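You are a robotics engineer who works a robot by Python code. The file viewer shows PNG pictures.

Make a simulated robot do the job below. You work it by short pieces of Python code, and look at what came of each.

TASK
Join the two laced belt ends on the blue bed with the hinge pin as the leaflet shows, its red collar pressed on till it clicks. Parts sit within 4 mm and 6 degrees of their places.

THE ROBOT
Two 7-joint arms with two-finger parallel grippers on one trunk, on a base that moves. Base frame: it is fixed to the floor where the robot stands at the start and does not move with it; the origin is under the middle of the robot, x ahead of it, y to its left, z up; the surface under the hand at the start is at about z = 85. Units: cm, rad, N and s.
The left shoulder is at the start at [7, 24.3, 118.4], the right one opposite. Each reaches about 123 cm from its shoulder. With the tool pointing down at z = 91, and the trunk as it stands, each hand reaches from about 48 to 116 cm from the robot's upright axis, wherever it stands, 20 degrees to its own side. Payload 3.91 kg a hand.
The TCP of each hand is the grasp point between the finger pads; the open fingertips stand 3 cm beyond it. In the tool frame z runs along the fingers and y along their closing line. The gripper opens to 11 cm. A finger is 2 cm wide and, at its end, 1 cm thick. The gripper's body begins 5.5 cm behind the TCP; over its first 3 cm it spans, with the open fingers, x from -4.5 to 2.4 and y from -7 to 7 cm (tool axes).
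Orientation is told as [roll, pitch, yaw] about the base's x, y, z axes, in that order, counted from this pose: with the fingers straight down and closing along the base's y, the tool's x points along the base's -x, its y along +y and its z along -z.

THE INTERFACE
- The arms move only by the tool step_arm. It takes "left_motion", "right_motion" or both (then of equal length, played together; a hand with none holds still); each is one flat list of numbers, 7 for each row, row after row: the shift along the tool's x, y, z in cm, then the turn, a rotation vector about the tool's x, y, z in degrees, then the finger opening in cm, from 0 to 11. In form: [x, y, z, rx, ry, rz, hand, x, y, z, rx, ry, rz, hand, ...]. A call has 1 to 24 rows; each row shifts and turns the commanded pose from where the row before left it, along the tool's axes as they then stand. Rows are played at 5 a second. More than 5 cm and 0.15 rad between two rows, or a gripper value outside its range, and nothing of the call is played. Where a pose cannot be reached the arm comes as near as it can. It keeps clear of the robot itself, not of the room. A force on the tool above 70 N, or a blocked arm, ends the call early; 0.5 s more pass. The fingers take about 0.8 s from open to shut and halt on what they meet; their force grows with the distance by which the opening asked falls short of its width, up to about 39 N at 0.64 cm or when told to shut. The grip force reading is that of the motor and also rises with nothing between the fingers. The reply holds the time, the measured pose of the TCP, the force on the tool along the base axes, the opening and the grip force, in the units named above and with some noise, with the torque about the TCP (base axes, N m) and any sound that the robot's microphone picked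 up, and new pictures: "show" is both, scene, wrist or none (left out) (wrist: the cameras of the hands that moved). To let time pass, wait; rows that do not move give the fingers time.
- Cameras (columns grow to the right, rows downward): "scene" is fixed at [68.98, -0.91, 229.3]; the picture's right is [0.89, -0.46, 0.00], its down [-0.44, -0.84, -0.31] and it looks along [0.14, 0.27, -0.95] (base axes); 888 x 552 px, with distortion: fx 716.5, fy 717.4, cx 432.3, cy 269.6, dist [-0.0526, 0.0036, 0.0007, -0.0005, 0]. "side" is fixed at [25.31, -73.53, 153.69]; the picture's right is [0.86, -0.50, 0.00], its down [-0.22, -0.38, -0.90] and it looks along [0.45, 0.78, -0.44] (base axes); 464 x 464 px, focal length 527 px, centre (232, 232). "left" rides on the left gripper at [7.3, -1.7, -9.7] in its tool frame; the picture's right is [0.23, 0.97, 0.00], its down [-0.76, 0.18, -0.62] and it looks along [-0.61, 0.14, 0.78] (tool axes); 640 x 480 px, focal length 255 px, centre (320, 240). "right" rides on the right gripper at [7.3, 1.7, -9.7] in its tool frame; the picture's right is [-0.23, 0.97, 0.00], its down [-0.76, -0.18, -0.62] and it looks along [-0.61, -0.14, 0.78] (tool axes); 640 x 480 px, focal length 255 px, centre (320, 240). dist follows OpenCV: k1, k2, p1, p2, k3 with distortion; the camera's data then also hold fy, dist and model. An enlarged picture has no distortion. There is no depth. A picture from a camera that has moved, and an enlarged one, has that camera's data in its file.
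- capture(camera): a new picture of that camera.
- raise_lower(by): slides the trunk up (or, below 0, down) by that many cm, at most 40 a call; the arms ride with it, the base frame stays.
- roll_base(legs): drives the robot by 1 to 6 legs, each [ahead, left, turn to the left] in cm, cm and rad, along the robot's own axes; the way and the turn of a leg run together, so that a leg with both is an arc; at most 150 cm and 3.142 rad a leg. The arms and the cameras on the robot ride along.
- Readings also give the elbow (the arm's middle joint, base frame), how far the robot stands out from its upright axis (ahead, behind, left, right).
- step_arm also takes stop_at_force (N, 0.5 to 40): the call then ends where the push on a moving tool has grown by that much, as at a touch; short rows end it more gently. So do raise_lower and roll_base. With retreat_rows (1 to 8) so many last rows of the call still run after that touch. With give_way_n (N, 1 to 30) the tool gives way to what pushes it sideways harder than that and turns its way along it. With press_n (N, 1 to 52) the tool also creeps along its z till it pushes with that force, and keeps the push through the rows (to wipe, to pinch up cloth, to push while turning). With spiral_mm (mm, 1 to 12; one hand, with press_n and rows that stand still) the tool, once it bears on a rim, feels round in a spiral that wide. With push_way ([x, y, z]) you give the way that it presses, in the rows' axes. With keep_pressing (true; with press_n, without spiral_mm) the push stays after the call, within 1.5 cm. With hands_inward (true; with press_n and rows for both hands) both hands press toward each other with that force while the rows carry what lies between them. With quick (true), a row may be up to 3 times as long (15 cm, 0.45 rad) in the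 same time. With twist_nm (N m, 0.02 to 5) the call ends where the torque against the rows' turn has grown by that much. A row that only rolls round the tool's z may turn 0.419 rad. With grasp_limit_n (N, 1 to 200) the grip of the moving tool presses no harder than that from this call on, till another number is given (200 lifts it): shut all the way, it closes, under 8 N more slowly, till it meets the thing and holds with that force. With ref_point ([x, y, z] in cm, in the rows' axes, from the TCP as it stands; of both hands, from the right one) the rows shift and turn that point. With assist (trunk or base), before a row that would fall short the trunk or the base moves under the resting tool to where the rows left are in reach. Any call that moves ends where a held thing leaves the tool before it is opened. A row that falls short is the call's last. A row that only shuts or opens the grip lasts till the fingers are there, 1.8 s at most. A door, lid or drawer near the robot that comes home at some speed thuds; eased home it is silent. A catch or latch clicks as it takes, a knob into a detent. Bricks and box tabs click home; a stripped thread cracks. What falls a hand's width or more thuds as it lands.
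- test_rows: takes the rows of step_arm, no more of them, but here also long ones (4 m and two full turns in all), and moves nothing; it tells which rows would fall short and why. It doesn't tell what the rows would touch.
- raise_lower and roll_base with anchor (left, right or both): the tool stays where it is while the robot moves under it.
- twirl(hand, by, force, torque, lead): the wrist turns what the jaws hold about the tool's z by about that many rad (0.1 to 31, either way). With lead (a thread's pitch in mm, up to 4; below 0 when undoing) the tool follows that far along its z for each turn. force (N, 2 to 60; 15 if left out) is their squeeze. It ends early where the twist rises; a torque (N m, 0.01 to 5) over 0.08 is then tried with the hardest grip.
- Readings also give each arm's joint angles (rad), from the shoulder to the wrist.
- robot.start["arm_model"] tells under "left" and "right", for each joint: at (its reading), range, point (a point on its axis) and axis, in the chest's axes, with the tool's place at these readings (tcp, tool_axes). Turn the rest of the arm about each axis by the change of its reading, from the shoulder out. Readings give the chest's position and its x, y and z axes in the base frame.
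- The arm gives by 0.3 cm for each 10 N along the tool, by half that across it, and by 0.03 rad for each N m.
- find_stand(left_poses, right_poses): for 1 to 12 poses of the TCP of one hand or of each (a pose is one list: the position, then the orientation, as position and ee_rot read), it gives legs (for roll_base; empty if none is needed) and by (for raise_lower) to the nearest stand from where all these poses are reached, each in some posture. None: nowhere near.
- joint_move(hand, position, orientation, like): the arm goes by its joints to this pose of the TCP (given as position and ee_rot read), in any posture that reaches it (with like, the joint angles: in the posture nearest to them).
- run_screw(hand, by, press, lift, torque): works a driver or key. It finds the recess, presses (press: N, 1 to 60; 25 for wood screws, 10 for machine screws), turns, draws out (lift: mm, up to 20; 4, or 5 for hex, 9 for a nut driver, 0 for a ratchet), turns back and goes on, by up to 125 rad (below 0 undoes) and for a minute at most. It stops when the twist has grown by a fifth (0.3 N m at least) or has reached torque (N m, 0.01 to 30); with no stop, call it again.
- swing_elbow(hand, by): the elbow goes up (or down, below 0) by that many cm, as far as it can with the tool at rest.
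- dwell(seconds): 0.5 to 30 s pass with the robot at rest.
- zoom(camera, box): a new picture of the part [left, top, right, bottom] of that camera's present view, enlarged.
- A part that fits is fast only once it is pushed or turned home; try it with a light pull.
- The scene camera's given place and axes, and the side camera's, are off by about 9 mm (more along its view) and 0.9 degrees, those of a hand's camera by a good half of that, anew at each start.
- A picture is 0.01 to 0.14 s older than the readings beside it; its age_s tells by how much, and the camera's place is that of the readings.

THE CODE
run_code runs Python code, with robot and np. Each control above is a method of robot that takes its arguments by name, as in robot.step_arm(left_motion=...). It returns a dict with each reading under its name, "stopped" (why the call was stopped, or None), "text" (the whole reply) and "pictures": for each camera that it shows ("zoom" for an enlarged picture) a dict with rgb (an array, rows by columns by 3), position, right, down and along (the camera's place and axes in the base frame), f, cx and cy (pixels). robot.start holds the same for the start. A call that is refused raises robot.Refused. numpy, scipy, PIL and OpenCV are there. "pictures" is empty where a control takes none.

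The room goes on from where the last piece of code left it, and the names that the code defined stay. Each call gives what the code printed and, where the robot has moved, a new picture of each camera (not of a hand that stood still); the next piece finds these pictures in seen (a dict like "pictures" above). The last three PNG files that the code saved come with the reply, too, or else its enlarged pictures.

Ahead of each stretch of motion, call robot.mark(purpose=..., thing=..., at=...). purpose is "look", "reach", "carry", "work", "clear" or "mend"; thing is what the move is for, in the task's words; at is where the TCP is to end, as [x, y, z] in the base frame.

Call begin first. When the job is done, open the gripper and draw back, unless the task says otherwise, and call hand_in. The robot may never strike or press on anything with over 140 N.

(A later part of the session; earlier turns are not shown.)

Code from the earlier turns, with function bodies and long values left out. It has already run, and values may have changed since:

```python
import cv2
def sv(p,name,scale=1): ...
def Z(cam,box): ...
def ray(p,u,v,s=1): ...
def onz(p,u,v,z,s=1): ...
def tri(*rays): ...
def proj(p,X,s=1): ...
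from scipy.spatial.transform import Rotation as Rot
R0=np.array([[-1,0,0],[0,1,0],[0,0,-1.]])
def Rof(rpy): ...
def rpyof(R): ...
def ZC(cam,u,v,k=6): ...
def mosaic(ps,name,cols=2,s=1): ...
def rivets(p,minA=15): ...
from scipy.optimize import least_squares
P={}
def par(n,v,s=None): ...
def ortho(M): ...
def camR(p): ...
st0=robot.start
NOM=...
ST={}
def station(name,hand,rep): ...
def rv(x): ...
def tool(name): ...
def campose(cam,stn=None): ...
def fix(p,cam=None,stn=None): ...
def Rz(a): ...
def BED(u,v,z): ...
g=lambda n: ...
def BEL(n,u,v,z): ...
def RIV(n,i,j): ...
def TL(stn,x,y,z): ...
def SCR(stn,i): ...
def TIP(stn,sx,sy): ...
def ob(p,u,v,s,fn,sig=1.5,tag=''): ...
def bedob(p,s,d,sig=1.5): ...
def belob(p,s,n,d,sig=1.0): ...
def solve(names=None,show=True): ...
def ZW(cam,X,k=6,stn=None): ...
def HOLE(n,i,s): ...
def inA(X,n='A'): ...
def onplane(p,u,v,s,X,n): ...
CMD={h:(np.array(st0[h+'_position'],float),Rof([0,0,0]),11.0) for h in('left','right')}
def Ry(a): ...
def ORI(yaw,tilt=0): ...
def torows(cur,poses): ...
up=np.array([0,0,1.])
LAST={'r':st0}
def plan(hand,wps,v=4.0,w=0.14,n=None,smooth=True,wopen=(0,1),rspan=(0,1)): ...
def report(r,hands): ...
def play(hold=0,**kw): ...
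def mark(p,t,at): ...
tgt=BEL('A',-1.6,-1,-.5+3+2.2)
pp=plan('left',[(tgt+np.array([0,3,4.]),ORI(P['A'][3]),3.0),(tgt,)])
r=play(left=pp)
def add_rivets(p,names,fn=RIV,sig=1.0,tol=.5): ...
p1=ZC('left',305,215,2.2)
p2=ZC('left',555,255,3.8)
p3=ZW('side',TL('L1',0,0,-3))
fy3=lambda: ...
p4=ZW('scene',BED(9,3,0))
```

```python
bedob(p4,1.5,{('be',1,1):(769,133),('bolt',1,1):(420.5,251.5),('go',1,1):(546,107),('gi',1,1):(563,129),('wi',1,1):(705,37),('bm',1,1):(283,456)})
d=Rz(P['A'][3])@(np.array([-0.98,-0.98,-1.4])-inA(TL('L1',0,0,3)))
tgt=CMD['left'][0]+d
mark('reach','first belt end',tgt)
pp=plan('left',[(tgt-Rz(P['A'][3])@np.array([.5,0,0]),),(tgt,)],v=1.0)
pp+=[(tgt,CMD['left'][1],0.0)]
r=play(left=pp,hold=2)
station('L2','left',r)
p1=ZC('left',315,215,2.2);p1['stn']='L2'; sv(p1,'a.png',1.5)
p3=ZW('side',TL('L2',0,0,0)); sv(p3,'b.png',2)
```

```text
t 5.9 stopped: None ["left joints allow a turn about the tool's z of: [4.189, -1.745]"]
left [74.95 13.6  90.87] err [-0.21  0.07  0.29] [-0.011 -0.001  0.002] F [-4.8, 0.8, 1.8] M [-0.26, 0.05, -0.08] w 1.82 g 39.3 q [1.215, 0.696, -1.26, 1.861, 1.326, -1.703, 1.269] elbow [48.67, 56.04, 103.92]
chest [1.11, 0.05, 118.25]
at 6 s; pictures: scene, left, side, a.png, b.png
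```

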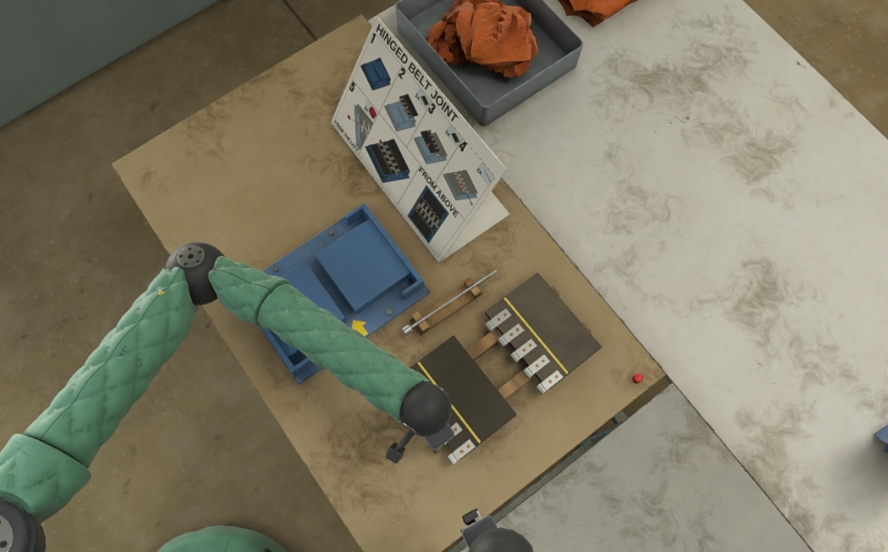

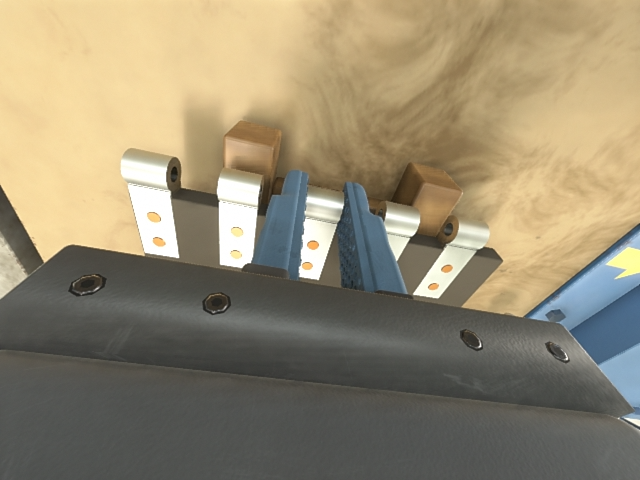

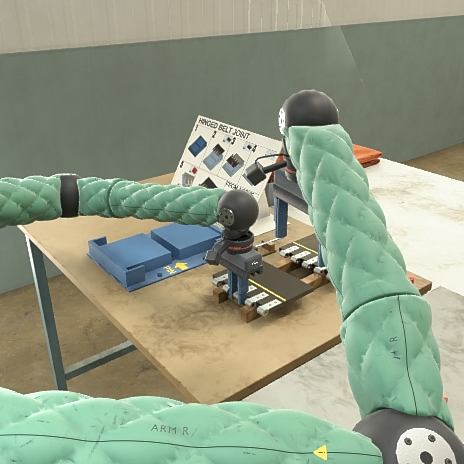

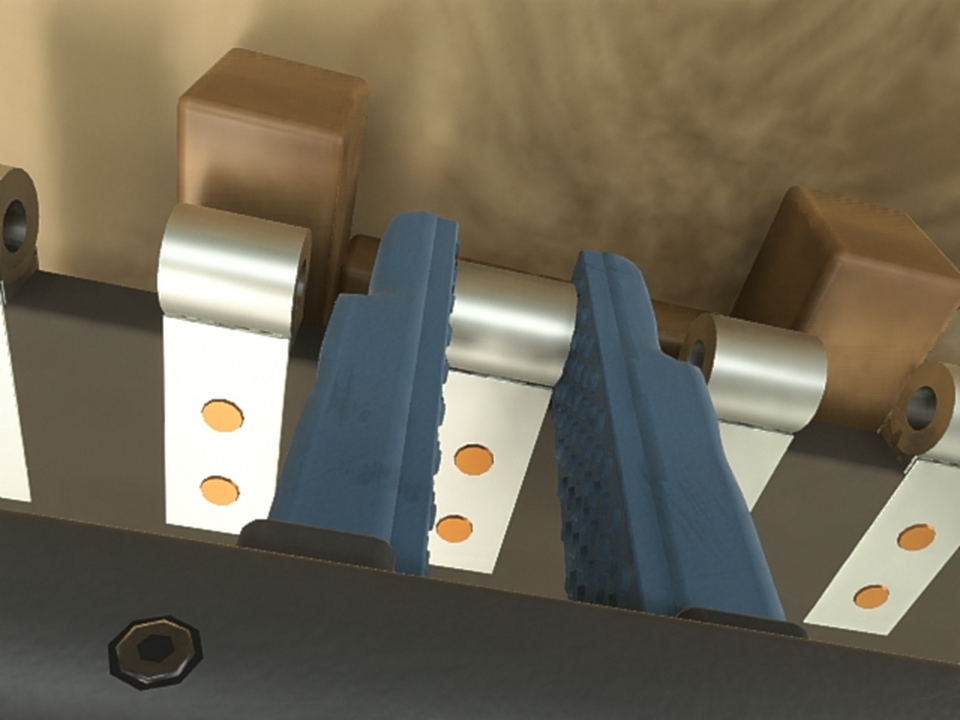

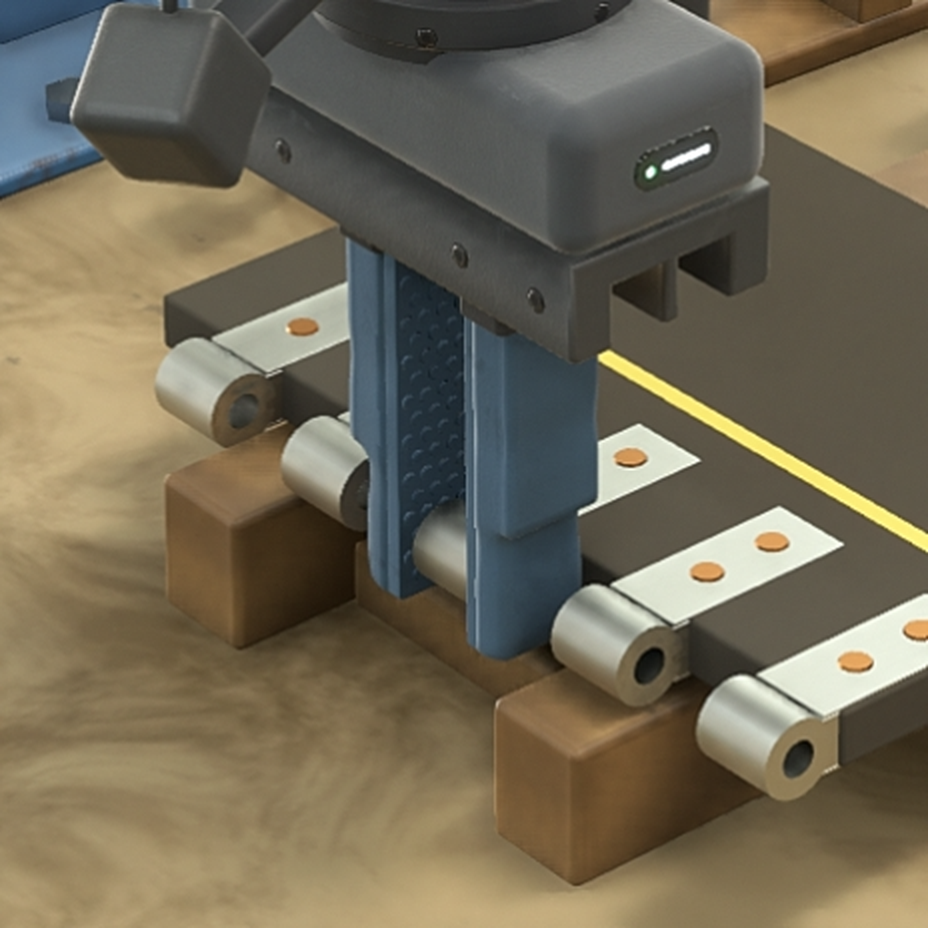

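```python
def rivets2(p,minA=40):
    im=np.asarray(p['rgb']).astype(np.uint8); hsv=cv2.cvtColor(im,cv2.COLOR_RGB2HSV)
    m=((hsv[...,0]>=5)&(hsv[...,0]<=29)&(hsv[...,1]>75)&(hsv[...,2]>130)).astype(np.uint8)
    n,lab,st,cen=cv2.connectedComponentsWithStats(m); out=[]
    for i in range(1,n):
        x,y,w,h,a=st[i]
        if a<minA or a>20000 or x==0 or y==0 or x+w==im.shape[1] or y+h==im.shape[0]: continue
        mm=(lab==i).astype(np.uint8); k=max(2,int(min(w,h)*0.2))
        ring=cv2.dilate(mm,np.ones((2*k+5,2*k+5),np.uint8))-cv2.dilate(mm,np.ones((2*k+1,2*k+1),np.uint8))
        if np.mean((hsv[...,1][ring>0]<60)&(hsv[...,2][ring>0]>110))>.93: out.append(cen[i])
    return np.array(out)
def rivloc(i,j): return np.array([g('r2') if j else g('r1'),g('v0')+i*g('pit'),g('zr')])
I0=(np.zeros(3),np.eye(3))
def fitbelt(pics,t0,R0_,tol=.8):
    """pics: corrected pictures in one frame; returns belt pose (front edge middle, top face) in that frame"""
    t,R=t0,R0_
    for it in range(2):
        M=[]
        for q in pics:
            for x in rivets2(q):
                o,d=ray(q,*x); dd,i,j=min((np.linalg.norm(np.cross(t+R@rivloc(i,j)-o,d)),i,j) for i in range(5) for j in (0,1))
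                if dd<tol: M.append((q,x,rivloc(i,j)))
        f=lambda a:np.concatenate([proj(q,t+a[:3]+R@rv(a[3:])@l)-x for q,x,l in M])
        s=least_squares(f,np.zeros(6),loss='soft_l1'); e=f(s.x); t,R=t+s.x[:3],R@rv(s.x[3:])
    print('n',len(M),'rms',np.sqrt(np.mean(e**2)))
    return t,R
def inhand():
    pics=[fix(ZC('left',u,v,3.2),stn=I0) for u,v in((200,225),(380,255))]
    t,R=fitbelt(pics,np.array([-1,1,1.6]),R0)
    print('axis in tool',t+R@np.array([-1,-.98,-.5]),'rot',Rot.from_matrix(R0@R).as_rotvec())
    return t,R
ih0=inhand()
tgt=CMD['left'][0]+4*up
mark('carry','first belt end',BED(0,-1,2.6))
r=play(left=plan('left',[(tgt,)],v=1.0),hold=2)
ih1=inhand()
station('L3','left',r)
p3=ZW('side',TL('L3',-6,0,3),4); sv(p3,'b.png',2)
```

```text
n 7 rms 0.16759487484212127
axis in tool [-0.0388  0.0205  2.0005] rot [-0.0109  0.005   0.0014]
t 7.7 stopped: None ["left joints allow a turn about the tool's z of: [4.189, -1.745]"]
left [74.89 13.59 94.78] err [-0.27  0.06  0.2 ] [-0.002  0.003 -0.003] F [0.1, 0.2, -5.4] M [-0.12, 0.39, 0.0] w 1.82 g 39.2 q [1.26, 0.698, -1.243, 1.873, 1.372, -1.751, 1.285] elbow [49.01, 56.25, 105.98]
chest [1.39, -0.01, 118.43]
n 7 rms 0.19949942735073928
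axis in tool [-0.072   0.0171  2.009 ] rot [0.0026 0.0886 0.0027]
at 8 s; pictures: scene, left, side, b.png
```

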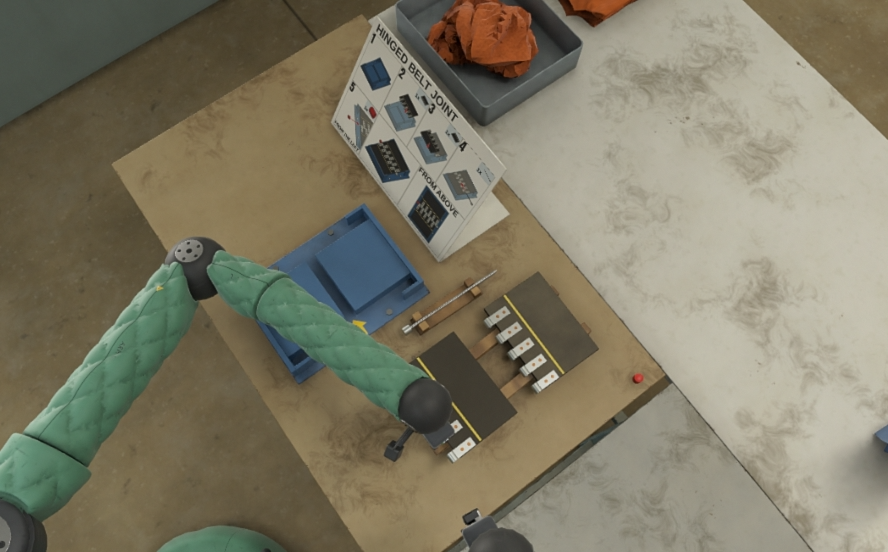

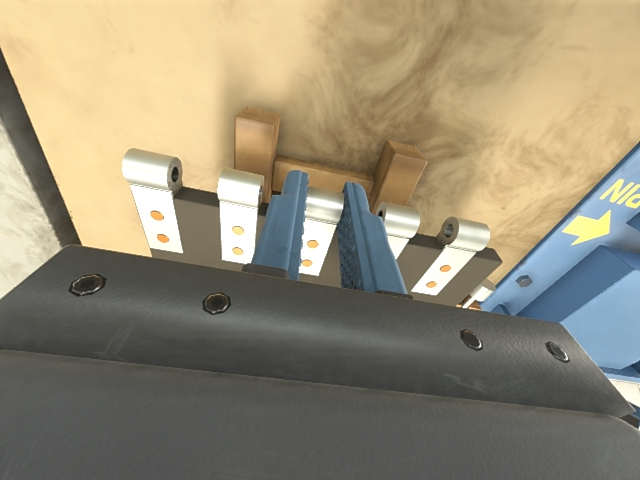

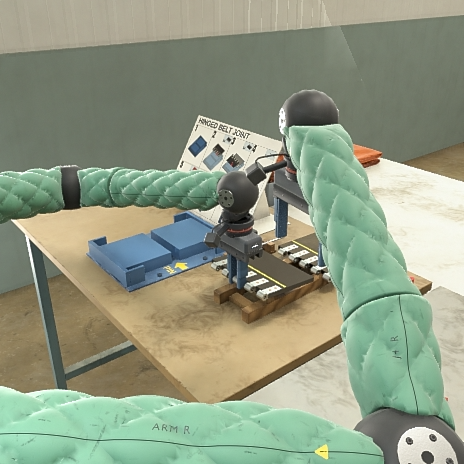

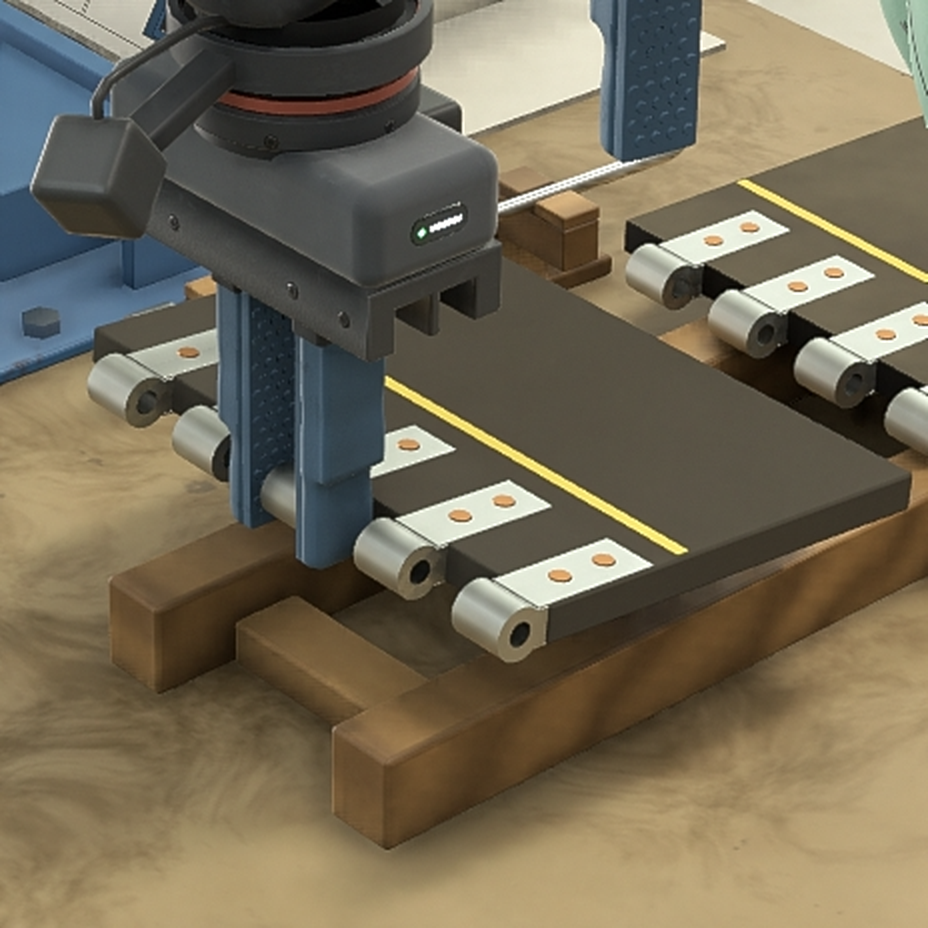

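```python
solve(show=['bed','wi','gi'])
by=P['bed'][3]
tgt=BED(-0.5,-1,.5+2+4.2)
mark('carry','first belt end',BED(0,-1,2.6))
c=CMD['left'][0]
pp=plan('left',[(c+np.array([-.8,6,3.0]),),(tgt+np.array([.5,-4,1.6]),ORI(by)),(tgt,)],v=2.6)
r=play(left=pp,hold=2)
ih1=inhand()
station('L4','left',r)
def inB(X): return Rz(P['bed'][3]).T@(np.asarray(X)-P['bed'][:3])
def beltrep(t,R):
    print('axis ends',inB(t+R@np.array([-1,-9.9,-.5])),inB(t+R@np.array([-1,9.9,-.5])),'back bottom',inB(t+R@np.array([14,-9.9,-1])),inB(t+R@np.array([14,9.9,-1])))
T,Q=tool('L4'); beltrep(T+Q@ih1[0],Q@ih1[1])
p3=ZW('side',TL('L4',-6,0,3),4); sv(p3,'a.png',2)
p4=ZW('scene',TL('L4',-7,0,3),4); sv(p4,'b.png',1.5)
tb=fitbelt([p3,p4],T+Q@ih1[0],Q@ih1[1]); beltrep(*tb)
p1=ZC('left',315,205,1.6);p1['stn']='L4'; sv(p1,'c.png',2)
```

```text
rms 0.6217967818673655
bed [70.4057 47.8519 89.1105  0.1485] +- [0.066  0.0803 0.0964 0.0015]
wi [14.9922] +- [0.0328]
gi [10.0811] +- [0.0261]
bad left L0 ('bmb', 1, -1) [-2.6577  0.8275]
bad side None ('aw', -1, 0) [0.1281 2.6991]
bad side None hole [-0.053   2.8434]
t 12.3 stopped: None ["left joints allow a turn about the tool's z of: [3.665, -2.094]"]
left [70.1  47.01 96.23] err [0.04 0.22 0.42] [ 0.     0.004 -0.001] F [0.2, 0.7, -5.7] M [-0.1, 0.4, 0.03] w 1.82 g 38.8 q [1.197, 1.232, -1.166, 1.92, 1.468, -1.656, 0.805] elbow [27.0, 74.32, 112.22]
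chest [1.06, 0.34, 118.23]
n 7 rms 0.07058658519983418
axis in tool [-0.0819  0.0304  2.0059] rot [0.0008 0.1041 0.0013]
axis ends [-0.3555 -9.6751  5.0963] [-0.3499 10.1249  5.1341] back bottom [14.503  -9.6752  2.9808] [14.5086 10.1247  3.0185]
n 4 rms 0.02617992889252199
axis ends [-0.582  -9.9164  5.7245] [-0.5881  9.8832  5.601 ] back bottom [14.274  -9.9252  3.5919] [14.2679  9.8745  3.4684]
at 12 s; pictures: scene, left, side, a.png, b.png, c.png
```

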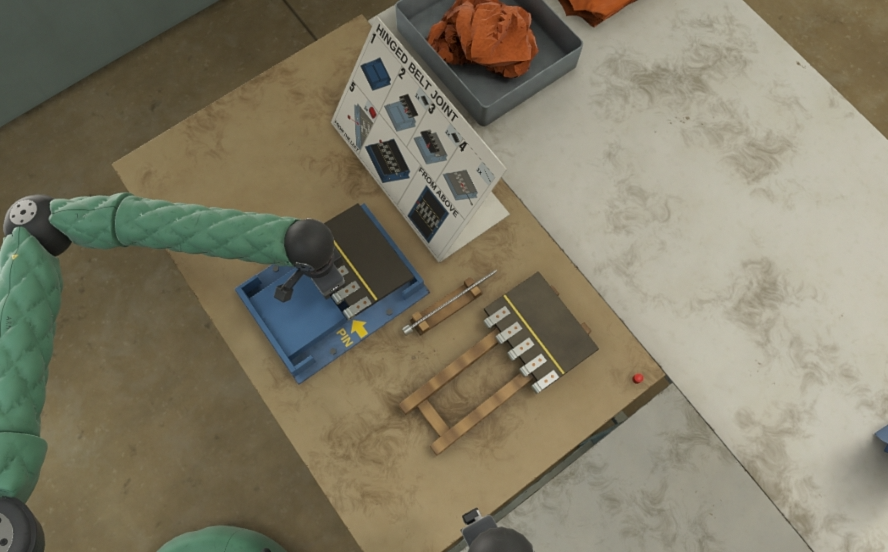

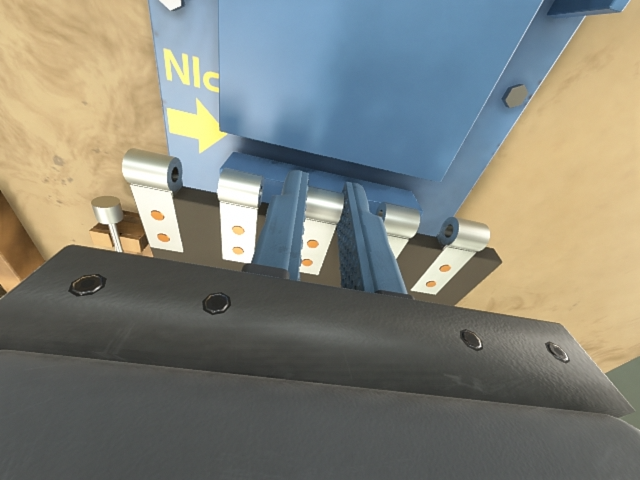

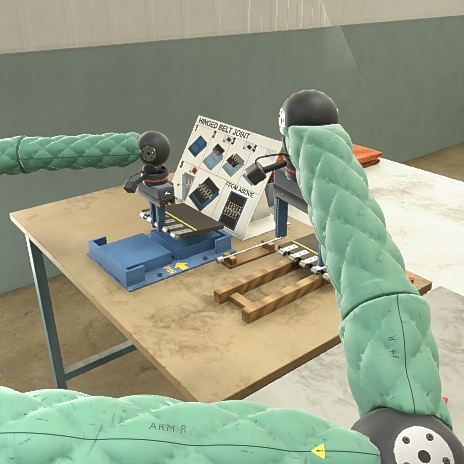

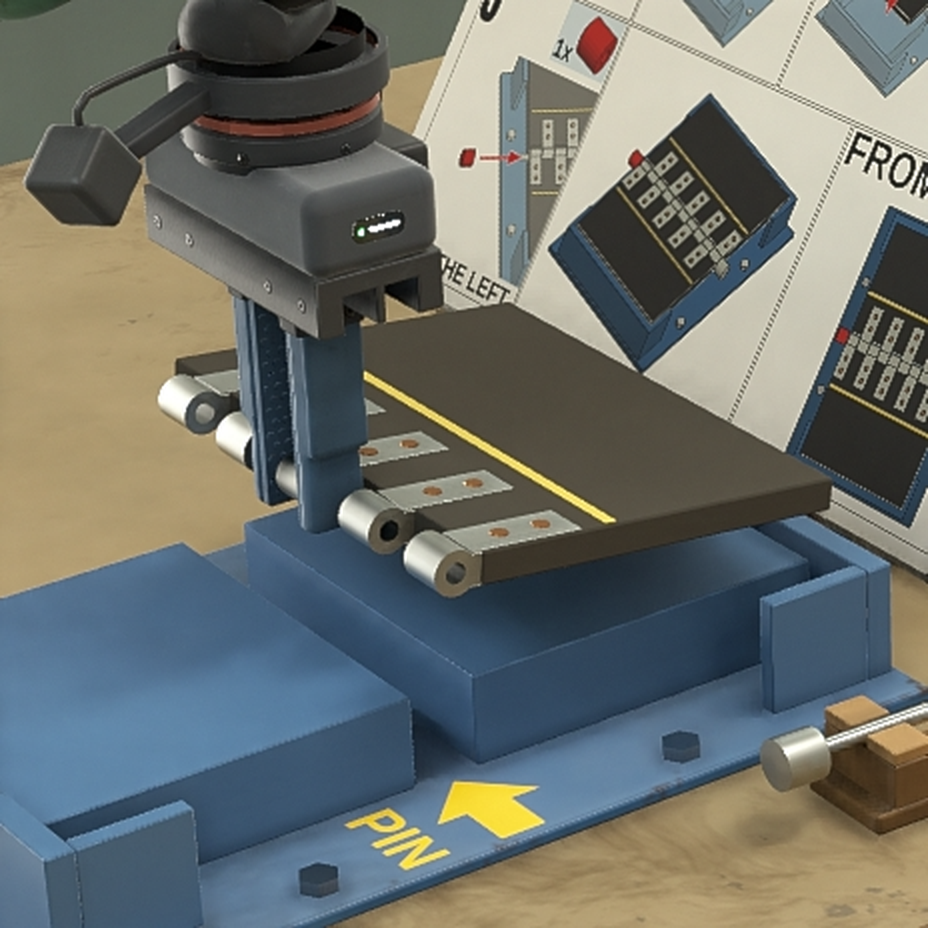

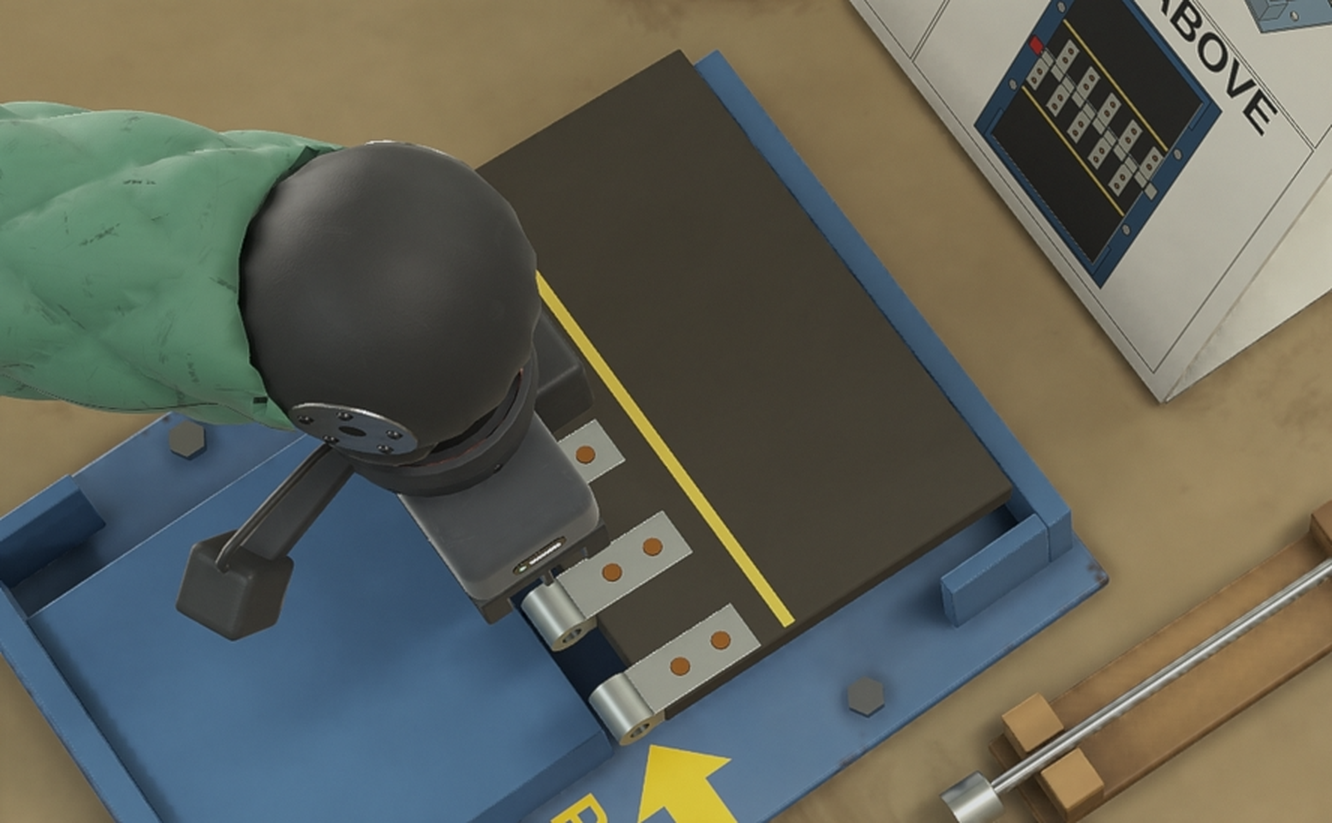

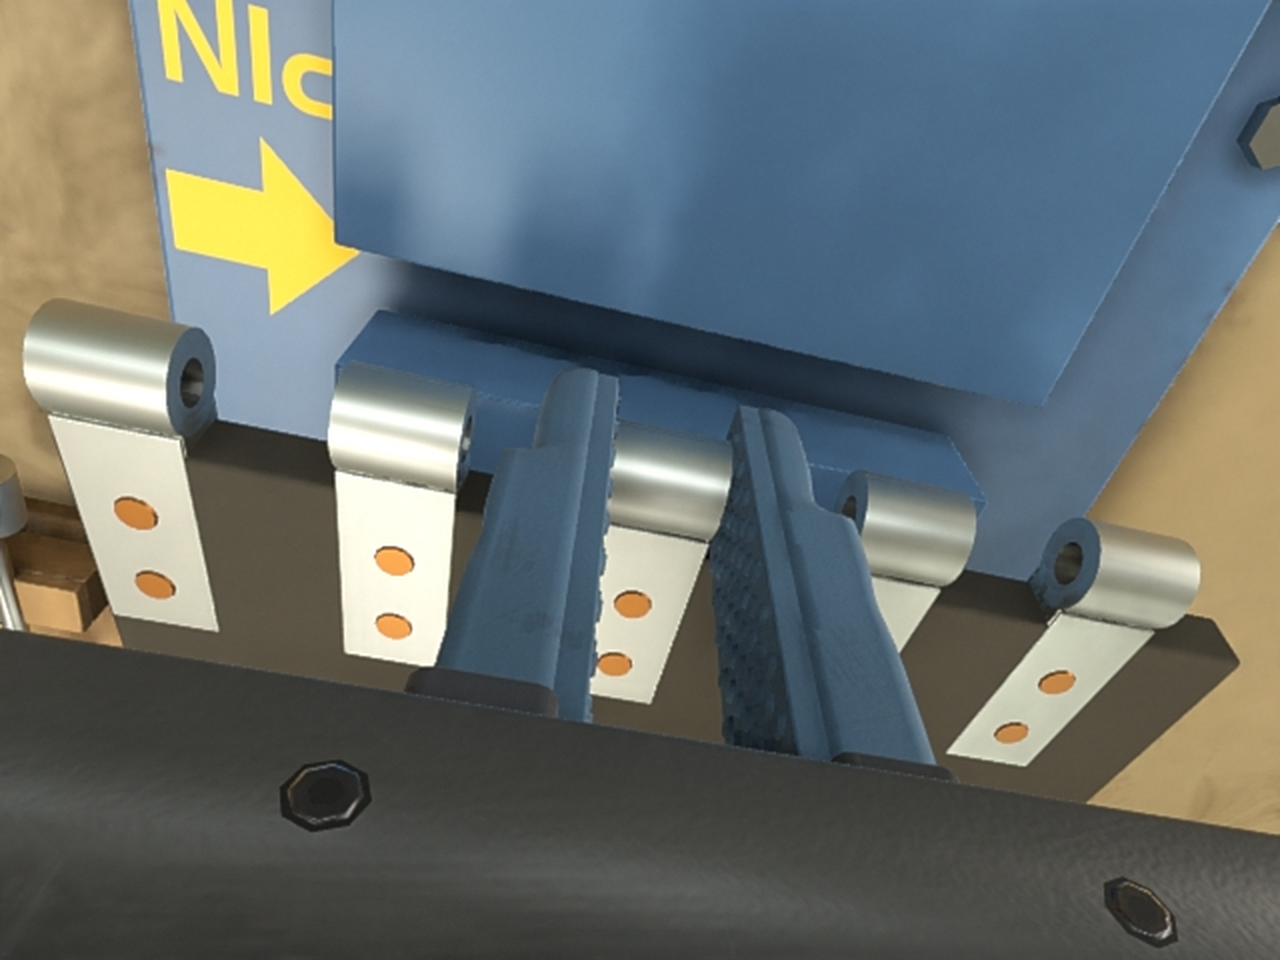

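```python
bedob(p1,2,{('aw',-1,0):(260,136),('aw',1,0):(271,316),('ab',-1,0):(165,169),('ab',1,0):(175,248),('bm',-1,-1):(335,243),('bm',-1,1):(1046,404),('bm',1,1):(986,499)},1.0)
for i,uv in enumerate([(302,306),(267,287),(190,239),(158,221)]): ob(p3,*uv,2,lambda i=i:SCR('L4',i),1,'scr')
solve(show=['bed','s_L4','c_left'])
T,Q=tool('L4'); tb=(T+Q@ih1[0],Q@ih1[1]); beltrep(*tb)
for l in ([14,9.9,0],[14,-9.9,0],[14,-9.9,-1],rivloc(0,0),rivloc(0,1)): print(proj(fix(p4),tb[0]+tb[1]@np.array(l),1.5),proj(fix(p3),tb[0]+tb[1]@np.array(l),2))
pB=ZW('scene',BEL('B',5,0,0),5); pBd=ZW('side',BEL('B',0,3,0),6); sv(pB,'a.png',1.5); sv(pBd,'b.png',2)
tB=fitbelt([pB,pBd],BEL('B',0,0,0),Rz(P['B'][3]),tol=1.2); print(tB[0],Rot.from_matrix(tB[1]).as_rotvec(),P['B'])
pr=ZW('scene',[85,16,88],5); sv(pr,'c.png',1.5); print(proj(pr,[[73.92,8.23,87.77],[71.89,20.31,87.77]],1.5))
```

```text
rms 0.6278209397710787
c_left [-0.1043  0.5008  0.9741  0.0069 -0.0037 -0.0021] +- [0.0166 0.0377 0.0568 0.0015 0.0014 0.0011]
bed [70.4501 47.8879 89.0744  0.1483] +- [0.0593 0.0624 0.0856 0.0014]
s_L4 [-0.1138 -0.0459  0.0466 -0.0001 -0.      0.0022] +- [0.0567 0.059  0.0561 0.0018 0.0017 0.0018]
bad left L0 ('bmb', 1, -1) [-2.6731  0.8716]
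bad side None ('aw', -1, 0) [0.1168 2.6971]
bad side None hole [-0.0304  2.9464]
axis ends [-0.5416 -9.7328  5.1786] [-0.4964 10.0671  5.2173] back bottom [14.3169 -9.7627  3.0634] [14.3621 10.0372  3.1021]
[681.8113  50.1943] [511.0293 305.9016]
[1012.4425  485.6098] [832.2631 480.1073]
[1010.697   496.6408] [830.2029 507.5486]
[679.6205 666.1463] [499.0828 531.2568]
[720.108 640.173] [540.5867 522.7114]
n 16 rms 0.17335237894826033
[97.3784 18.9959 89.2074] [0.0075 0.0154 0.1265] [97.5251 18.3581 89.3     0.1676]
[[430.1819 879.0681]
 [148.4521 498.272 ]]
at 12 s; pictures: a.png, b.png, c.png
```

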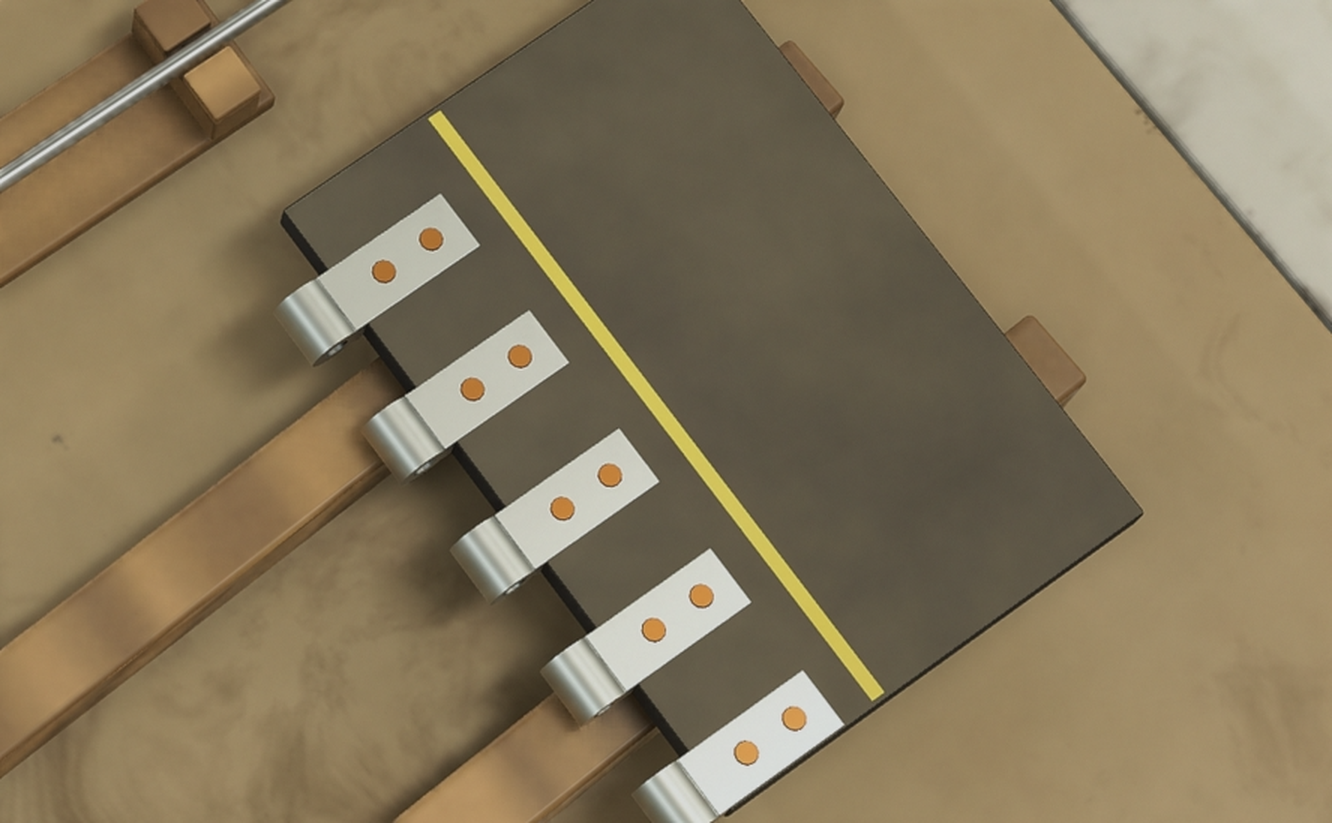

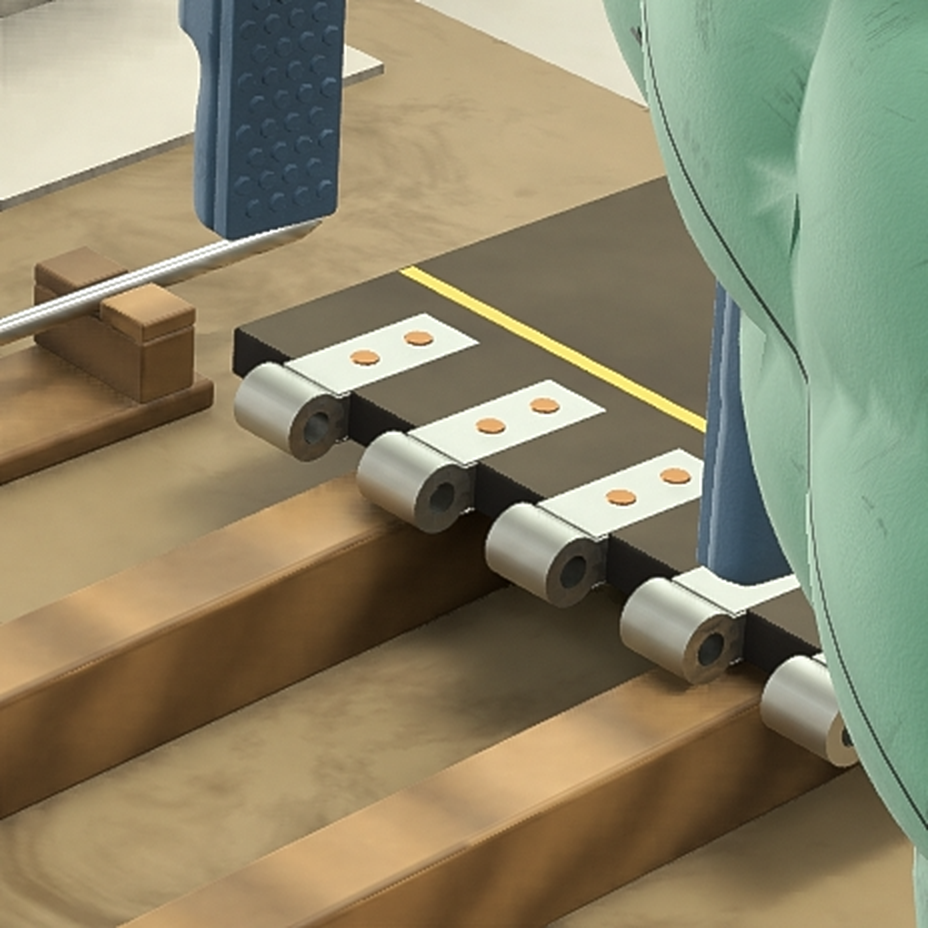

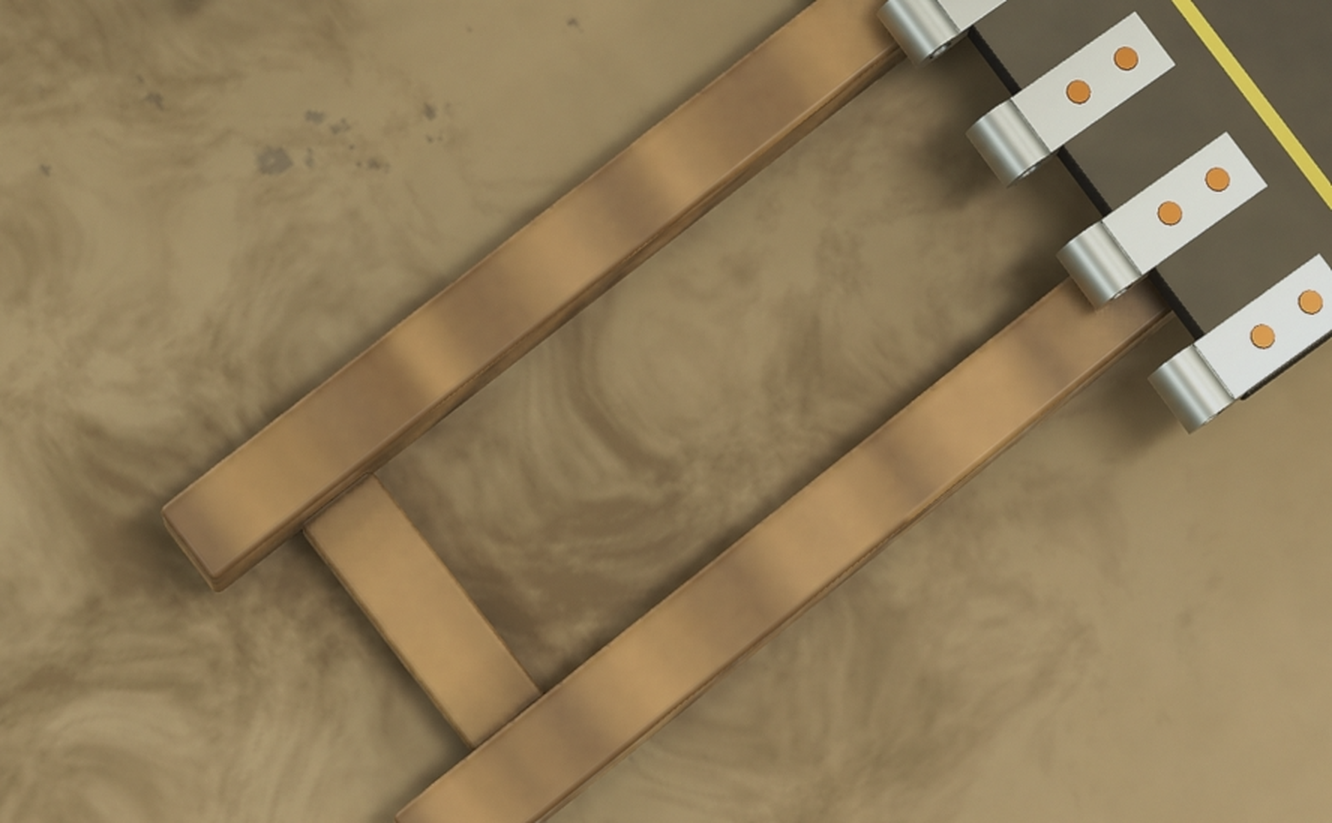

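```python
by=P['bed'][3]
def cmd_for(hand,stn):
    T,Q=tool(stn); dt=CMD[hand][0]-T; dR=CMD[hand][1]@Q.T
    return lambda t,R:(t+dt,dR@R)
def belt_tool(ih,u,v,z,tilt,yaw):
    Rb=Rz(yaw)@Ry(tilt); tb=BED(u,v,z)-Rb@np.array([-1,0,-.5])
    Q=Rb@ih[1].T; return tb-Q@ih[0],Q
cf=cmd_for('left','L4')
w=[cf(*belt_tool(ih1,-.3,0,1.75,.05,by)),cf(*belt_tool(ih1,-.06,0,.9,.02,by)),cf(*belt_tool(ih1,.02,0,.55,.012,by))]
mark('carry','first belt end',w[-1][0])
pp=plan('left',w,v=.5,w=.03);print(len(pp))
r=play(left=pp,hold=2,stop_at_force=14)
ih1=inhand(); station('L5','left',r)
T,Q=tool('L5'); beltrep(T+Q@ih1[0],Q@ih1[1])
p3=ZW('side',BED(7,0,0),4); sv(p3,'a.png',2)
p4=ZW('scene',BED(9,0,0),5.5); sv(p4,'b.png',1.5)
```

```text
12
t 15.3 stopped: None ["left joints allow a turn about the tool's z of: [3.84, -2.094]"]
left [70.14 46.66 91.6 ] err [-0.29 -0.02  0.45] [ 0.012 -0.01   0.006] F [-4.2, -0.2, 2.6] M [0.49, -0.09, 0.25] w 1.82 g 39.1 q [1.127, 1.248, -1.182, 1.955, 1.339, -1.517, 0.836] elbow [25.79, 74.42, 110.71]
chest [1.08, 0.12, 118.07]
n 7 rms 0.1864831800203336
axis in tool [-0.0775  0.0233  2.0087] rot [0.007  0.0542 0.0069]
axis ends [ -0.0514 -10.0427   0.4005] [-0.3701  9.7524  0.7038] back bottom [14.9519 -9.8059  0.7099] [14.6331  9.9892  1.0132]
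at 15 s; pictures: scene, left, side, a.png, b.png
```

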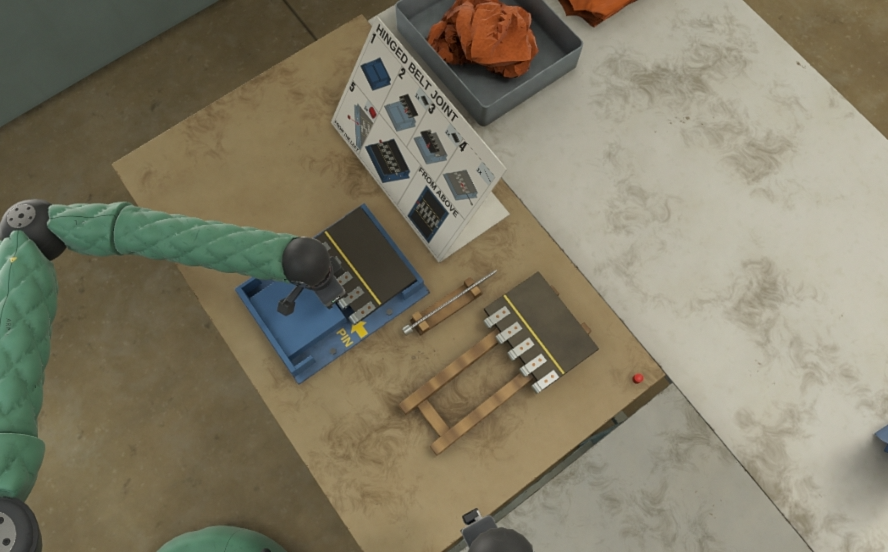

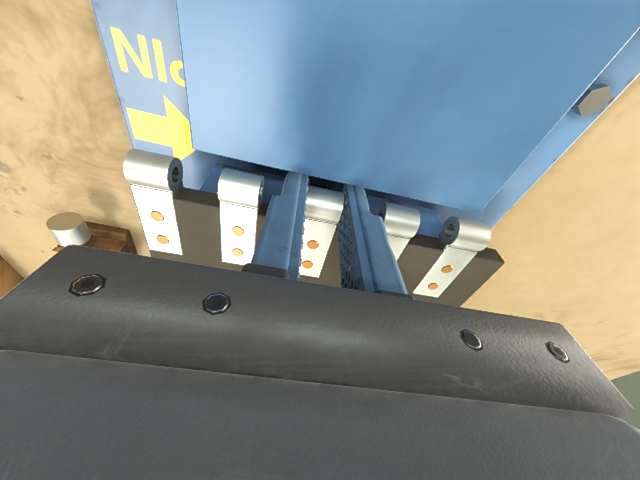

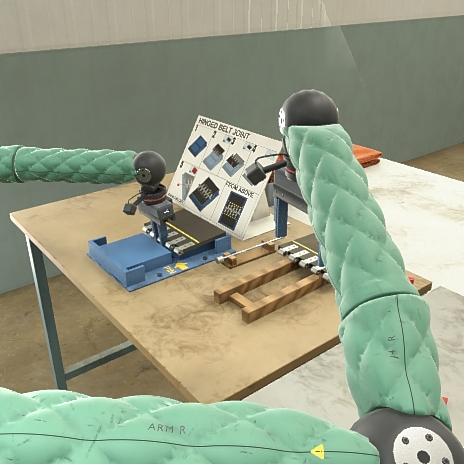

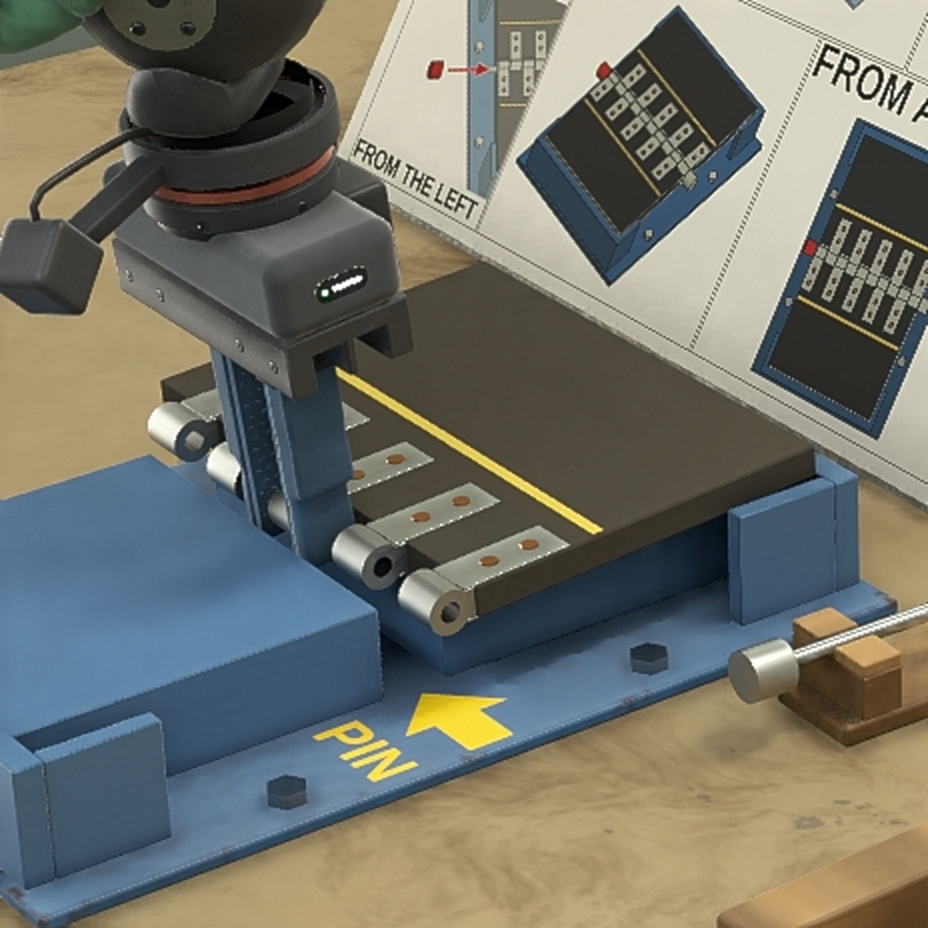

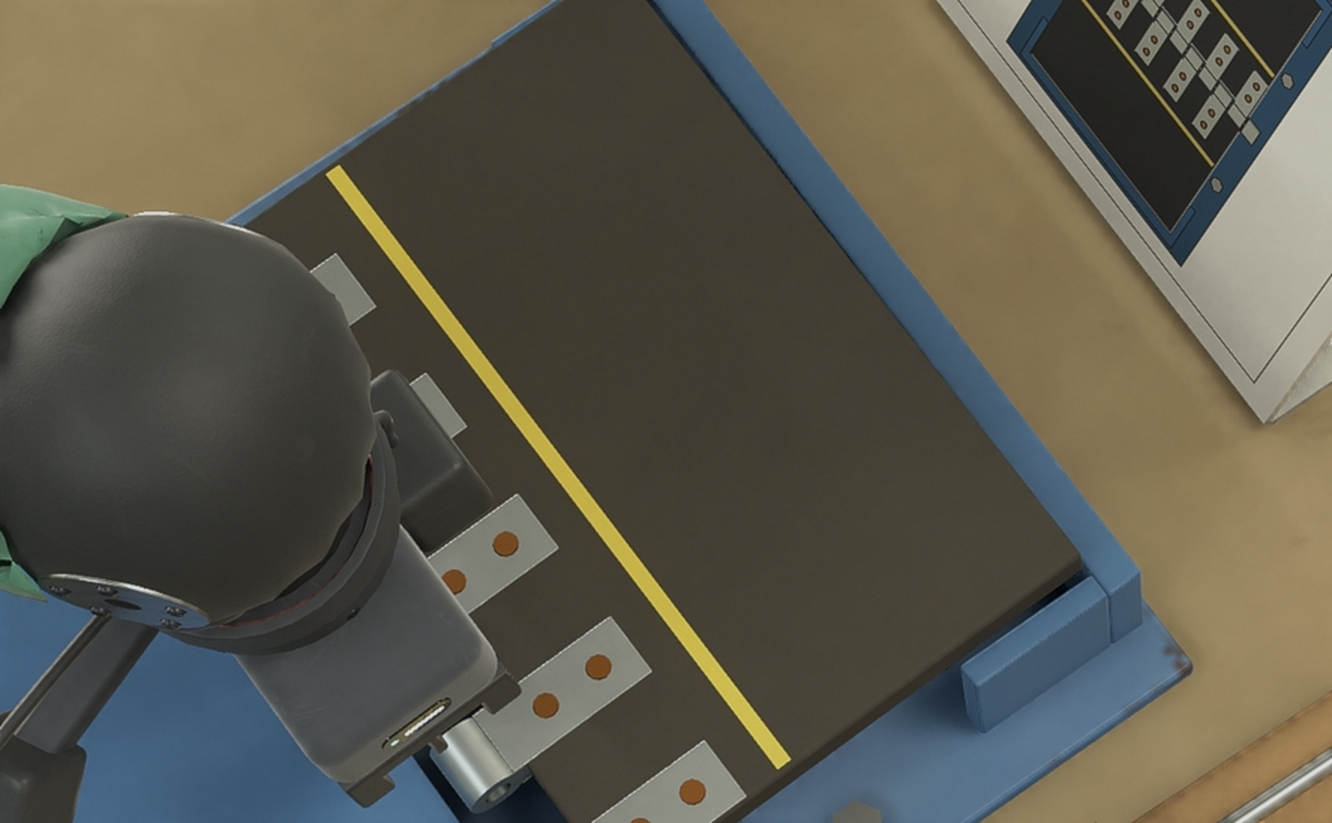

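```python
q1=ZW('scene',BED(13,10,1),14); q2=ZW('scene',BED(13,-10,1),14); mosaic([q1,q2],'a.png',1)
p1=ZC('left',315,205,1.6);p1['stn']='L5'; sv(p1,'c.png',2)
tb=(T+Q@ih1[0],Q@ih1[1])
for l in ([14,9.9,0],[14,-9.9,0],[14,-9.9,-1]):
    X=tb[0]+tb[1]@np.array(l); print(proj(q1,X),proj(q2,X)+[0,549],proj(p3,X,2))
for ij in [(0,1),(1,0),(1,1),(2,1)]: X=tb[0]+tb[1]@rivloc(*ij); print(proj(p4,X,1.5),proj(p3,X,2))
print(q1['f']/145)
```

```text
[525.7957 194.8271] [-238.338 -261.825] [485.205  269.2839]
[1297.6944 1177.1627] [536.8534 724.7008] [813.5352 451.4718]
[1301.7655 1195.2263] [540.9418 742.8415] [814.9644 477.1888]
[691.6678 797.2547] [528.4705 548.3874]
[545.1805 711.0317] [420.4087 521.4873]
[597.6815 672.6557] [460.1629 505.4491]
[504.9667 549.7425] [394.4996 464.173 ]
67.74206896551725
at 15 s; pictures: a.png, c.png
```

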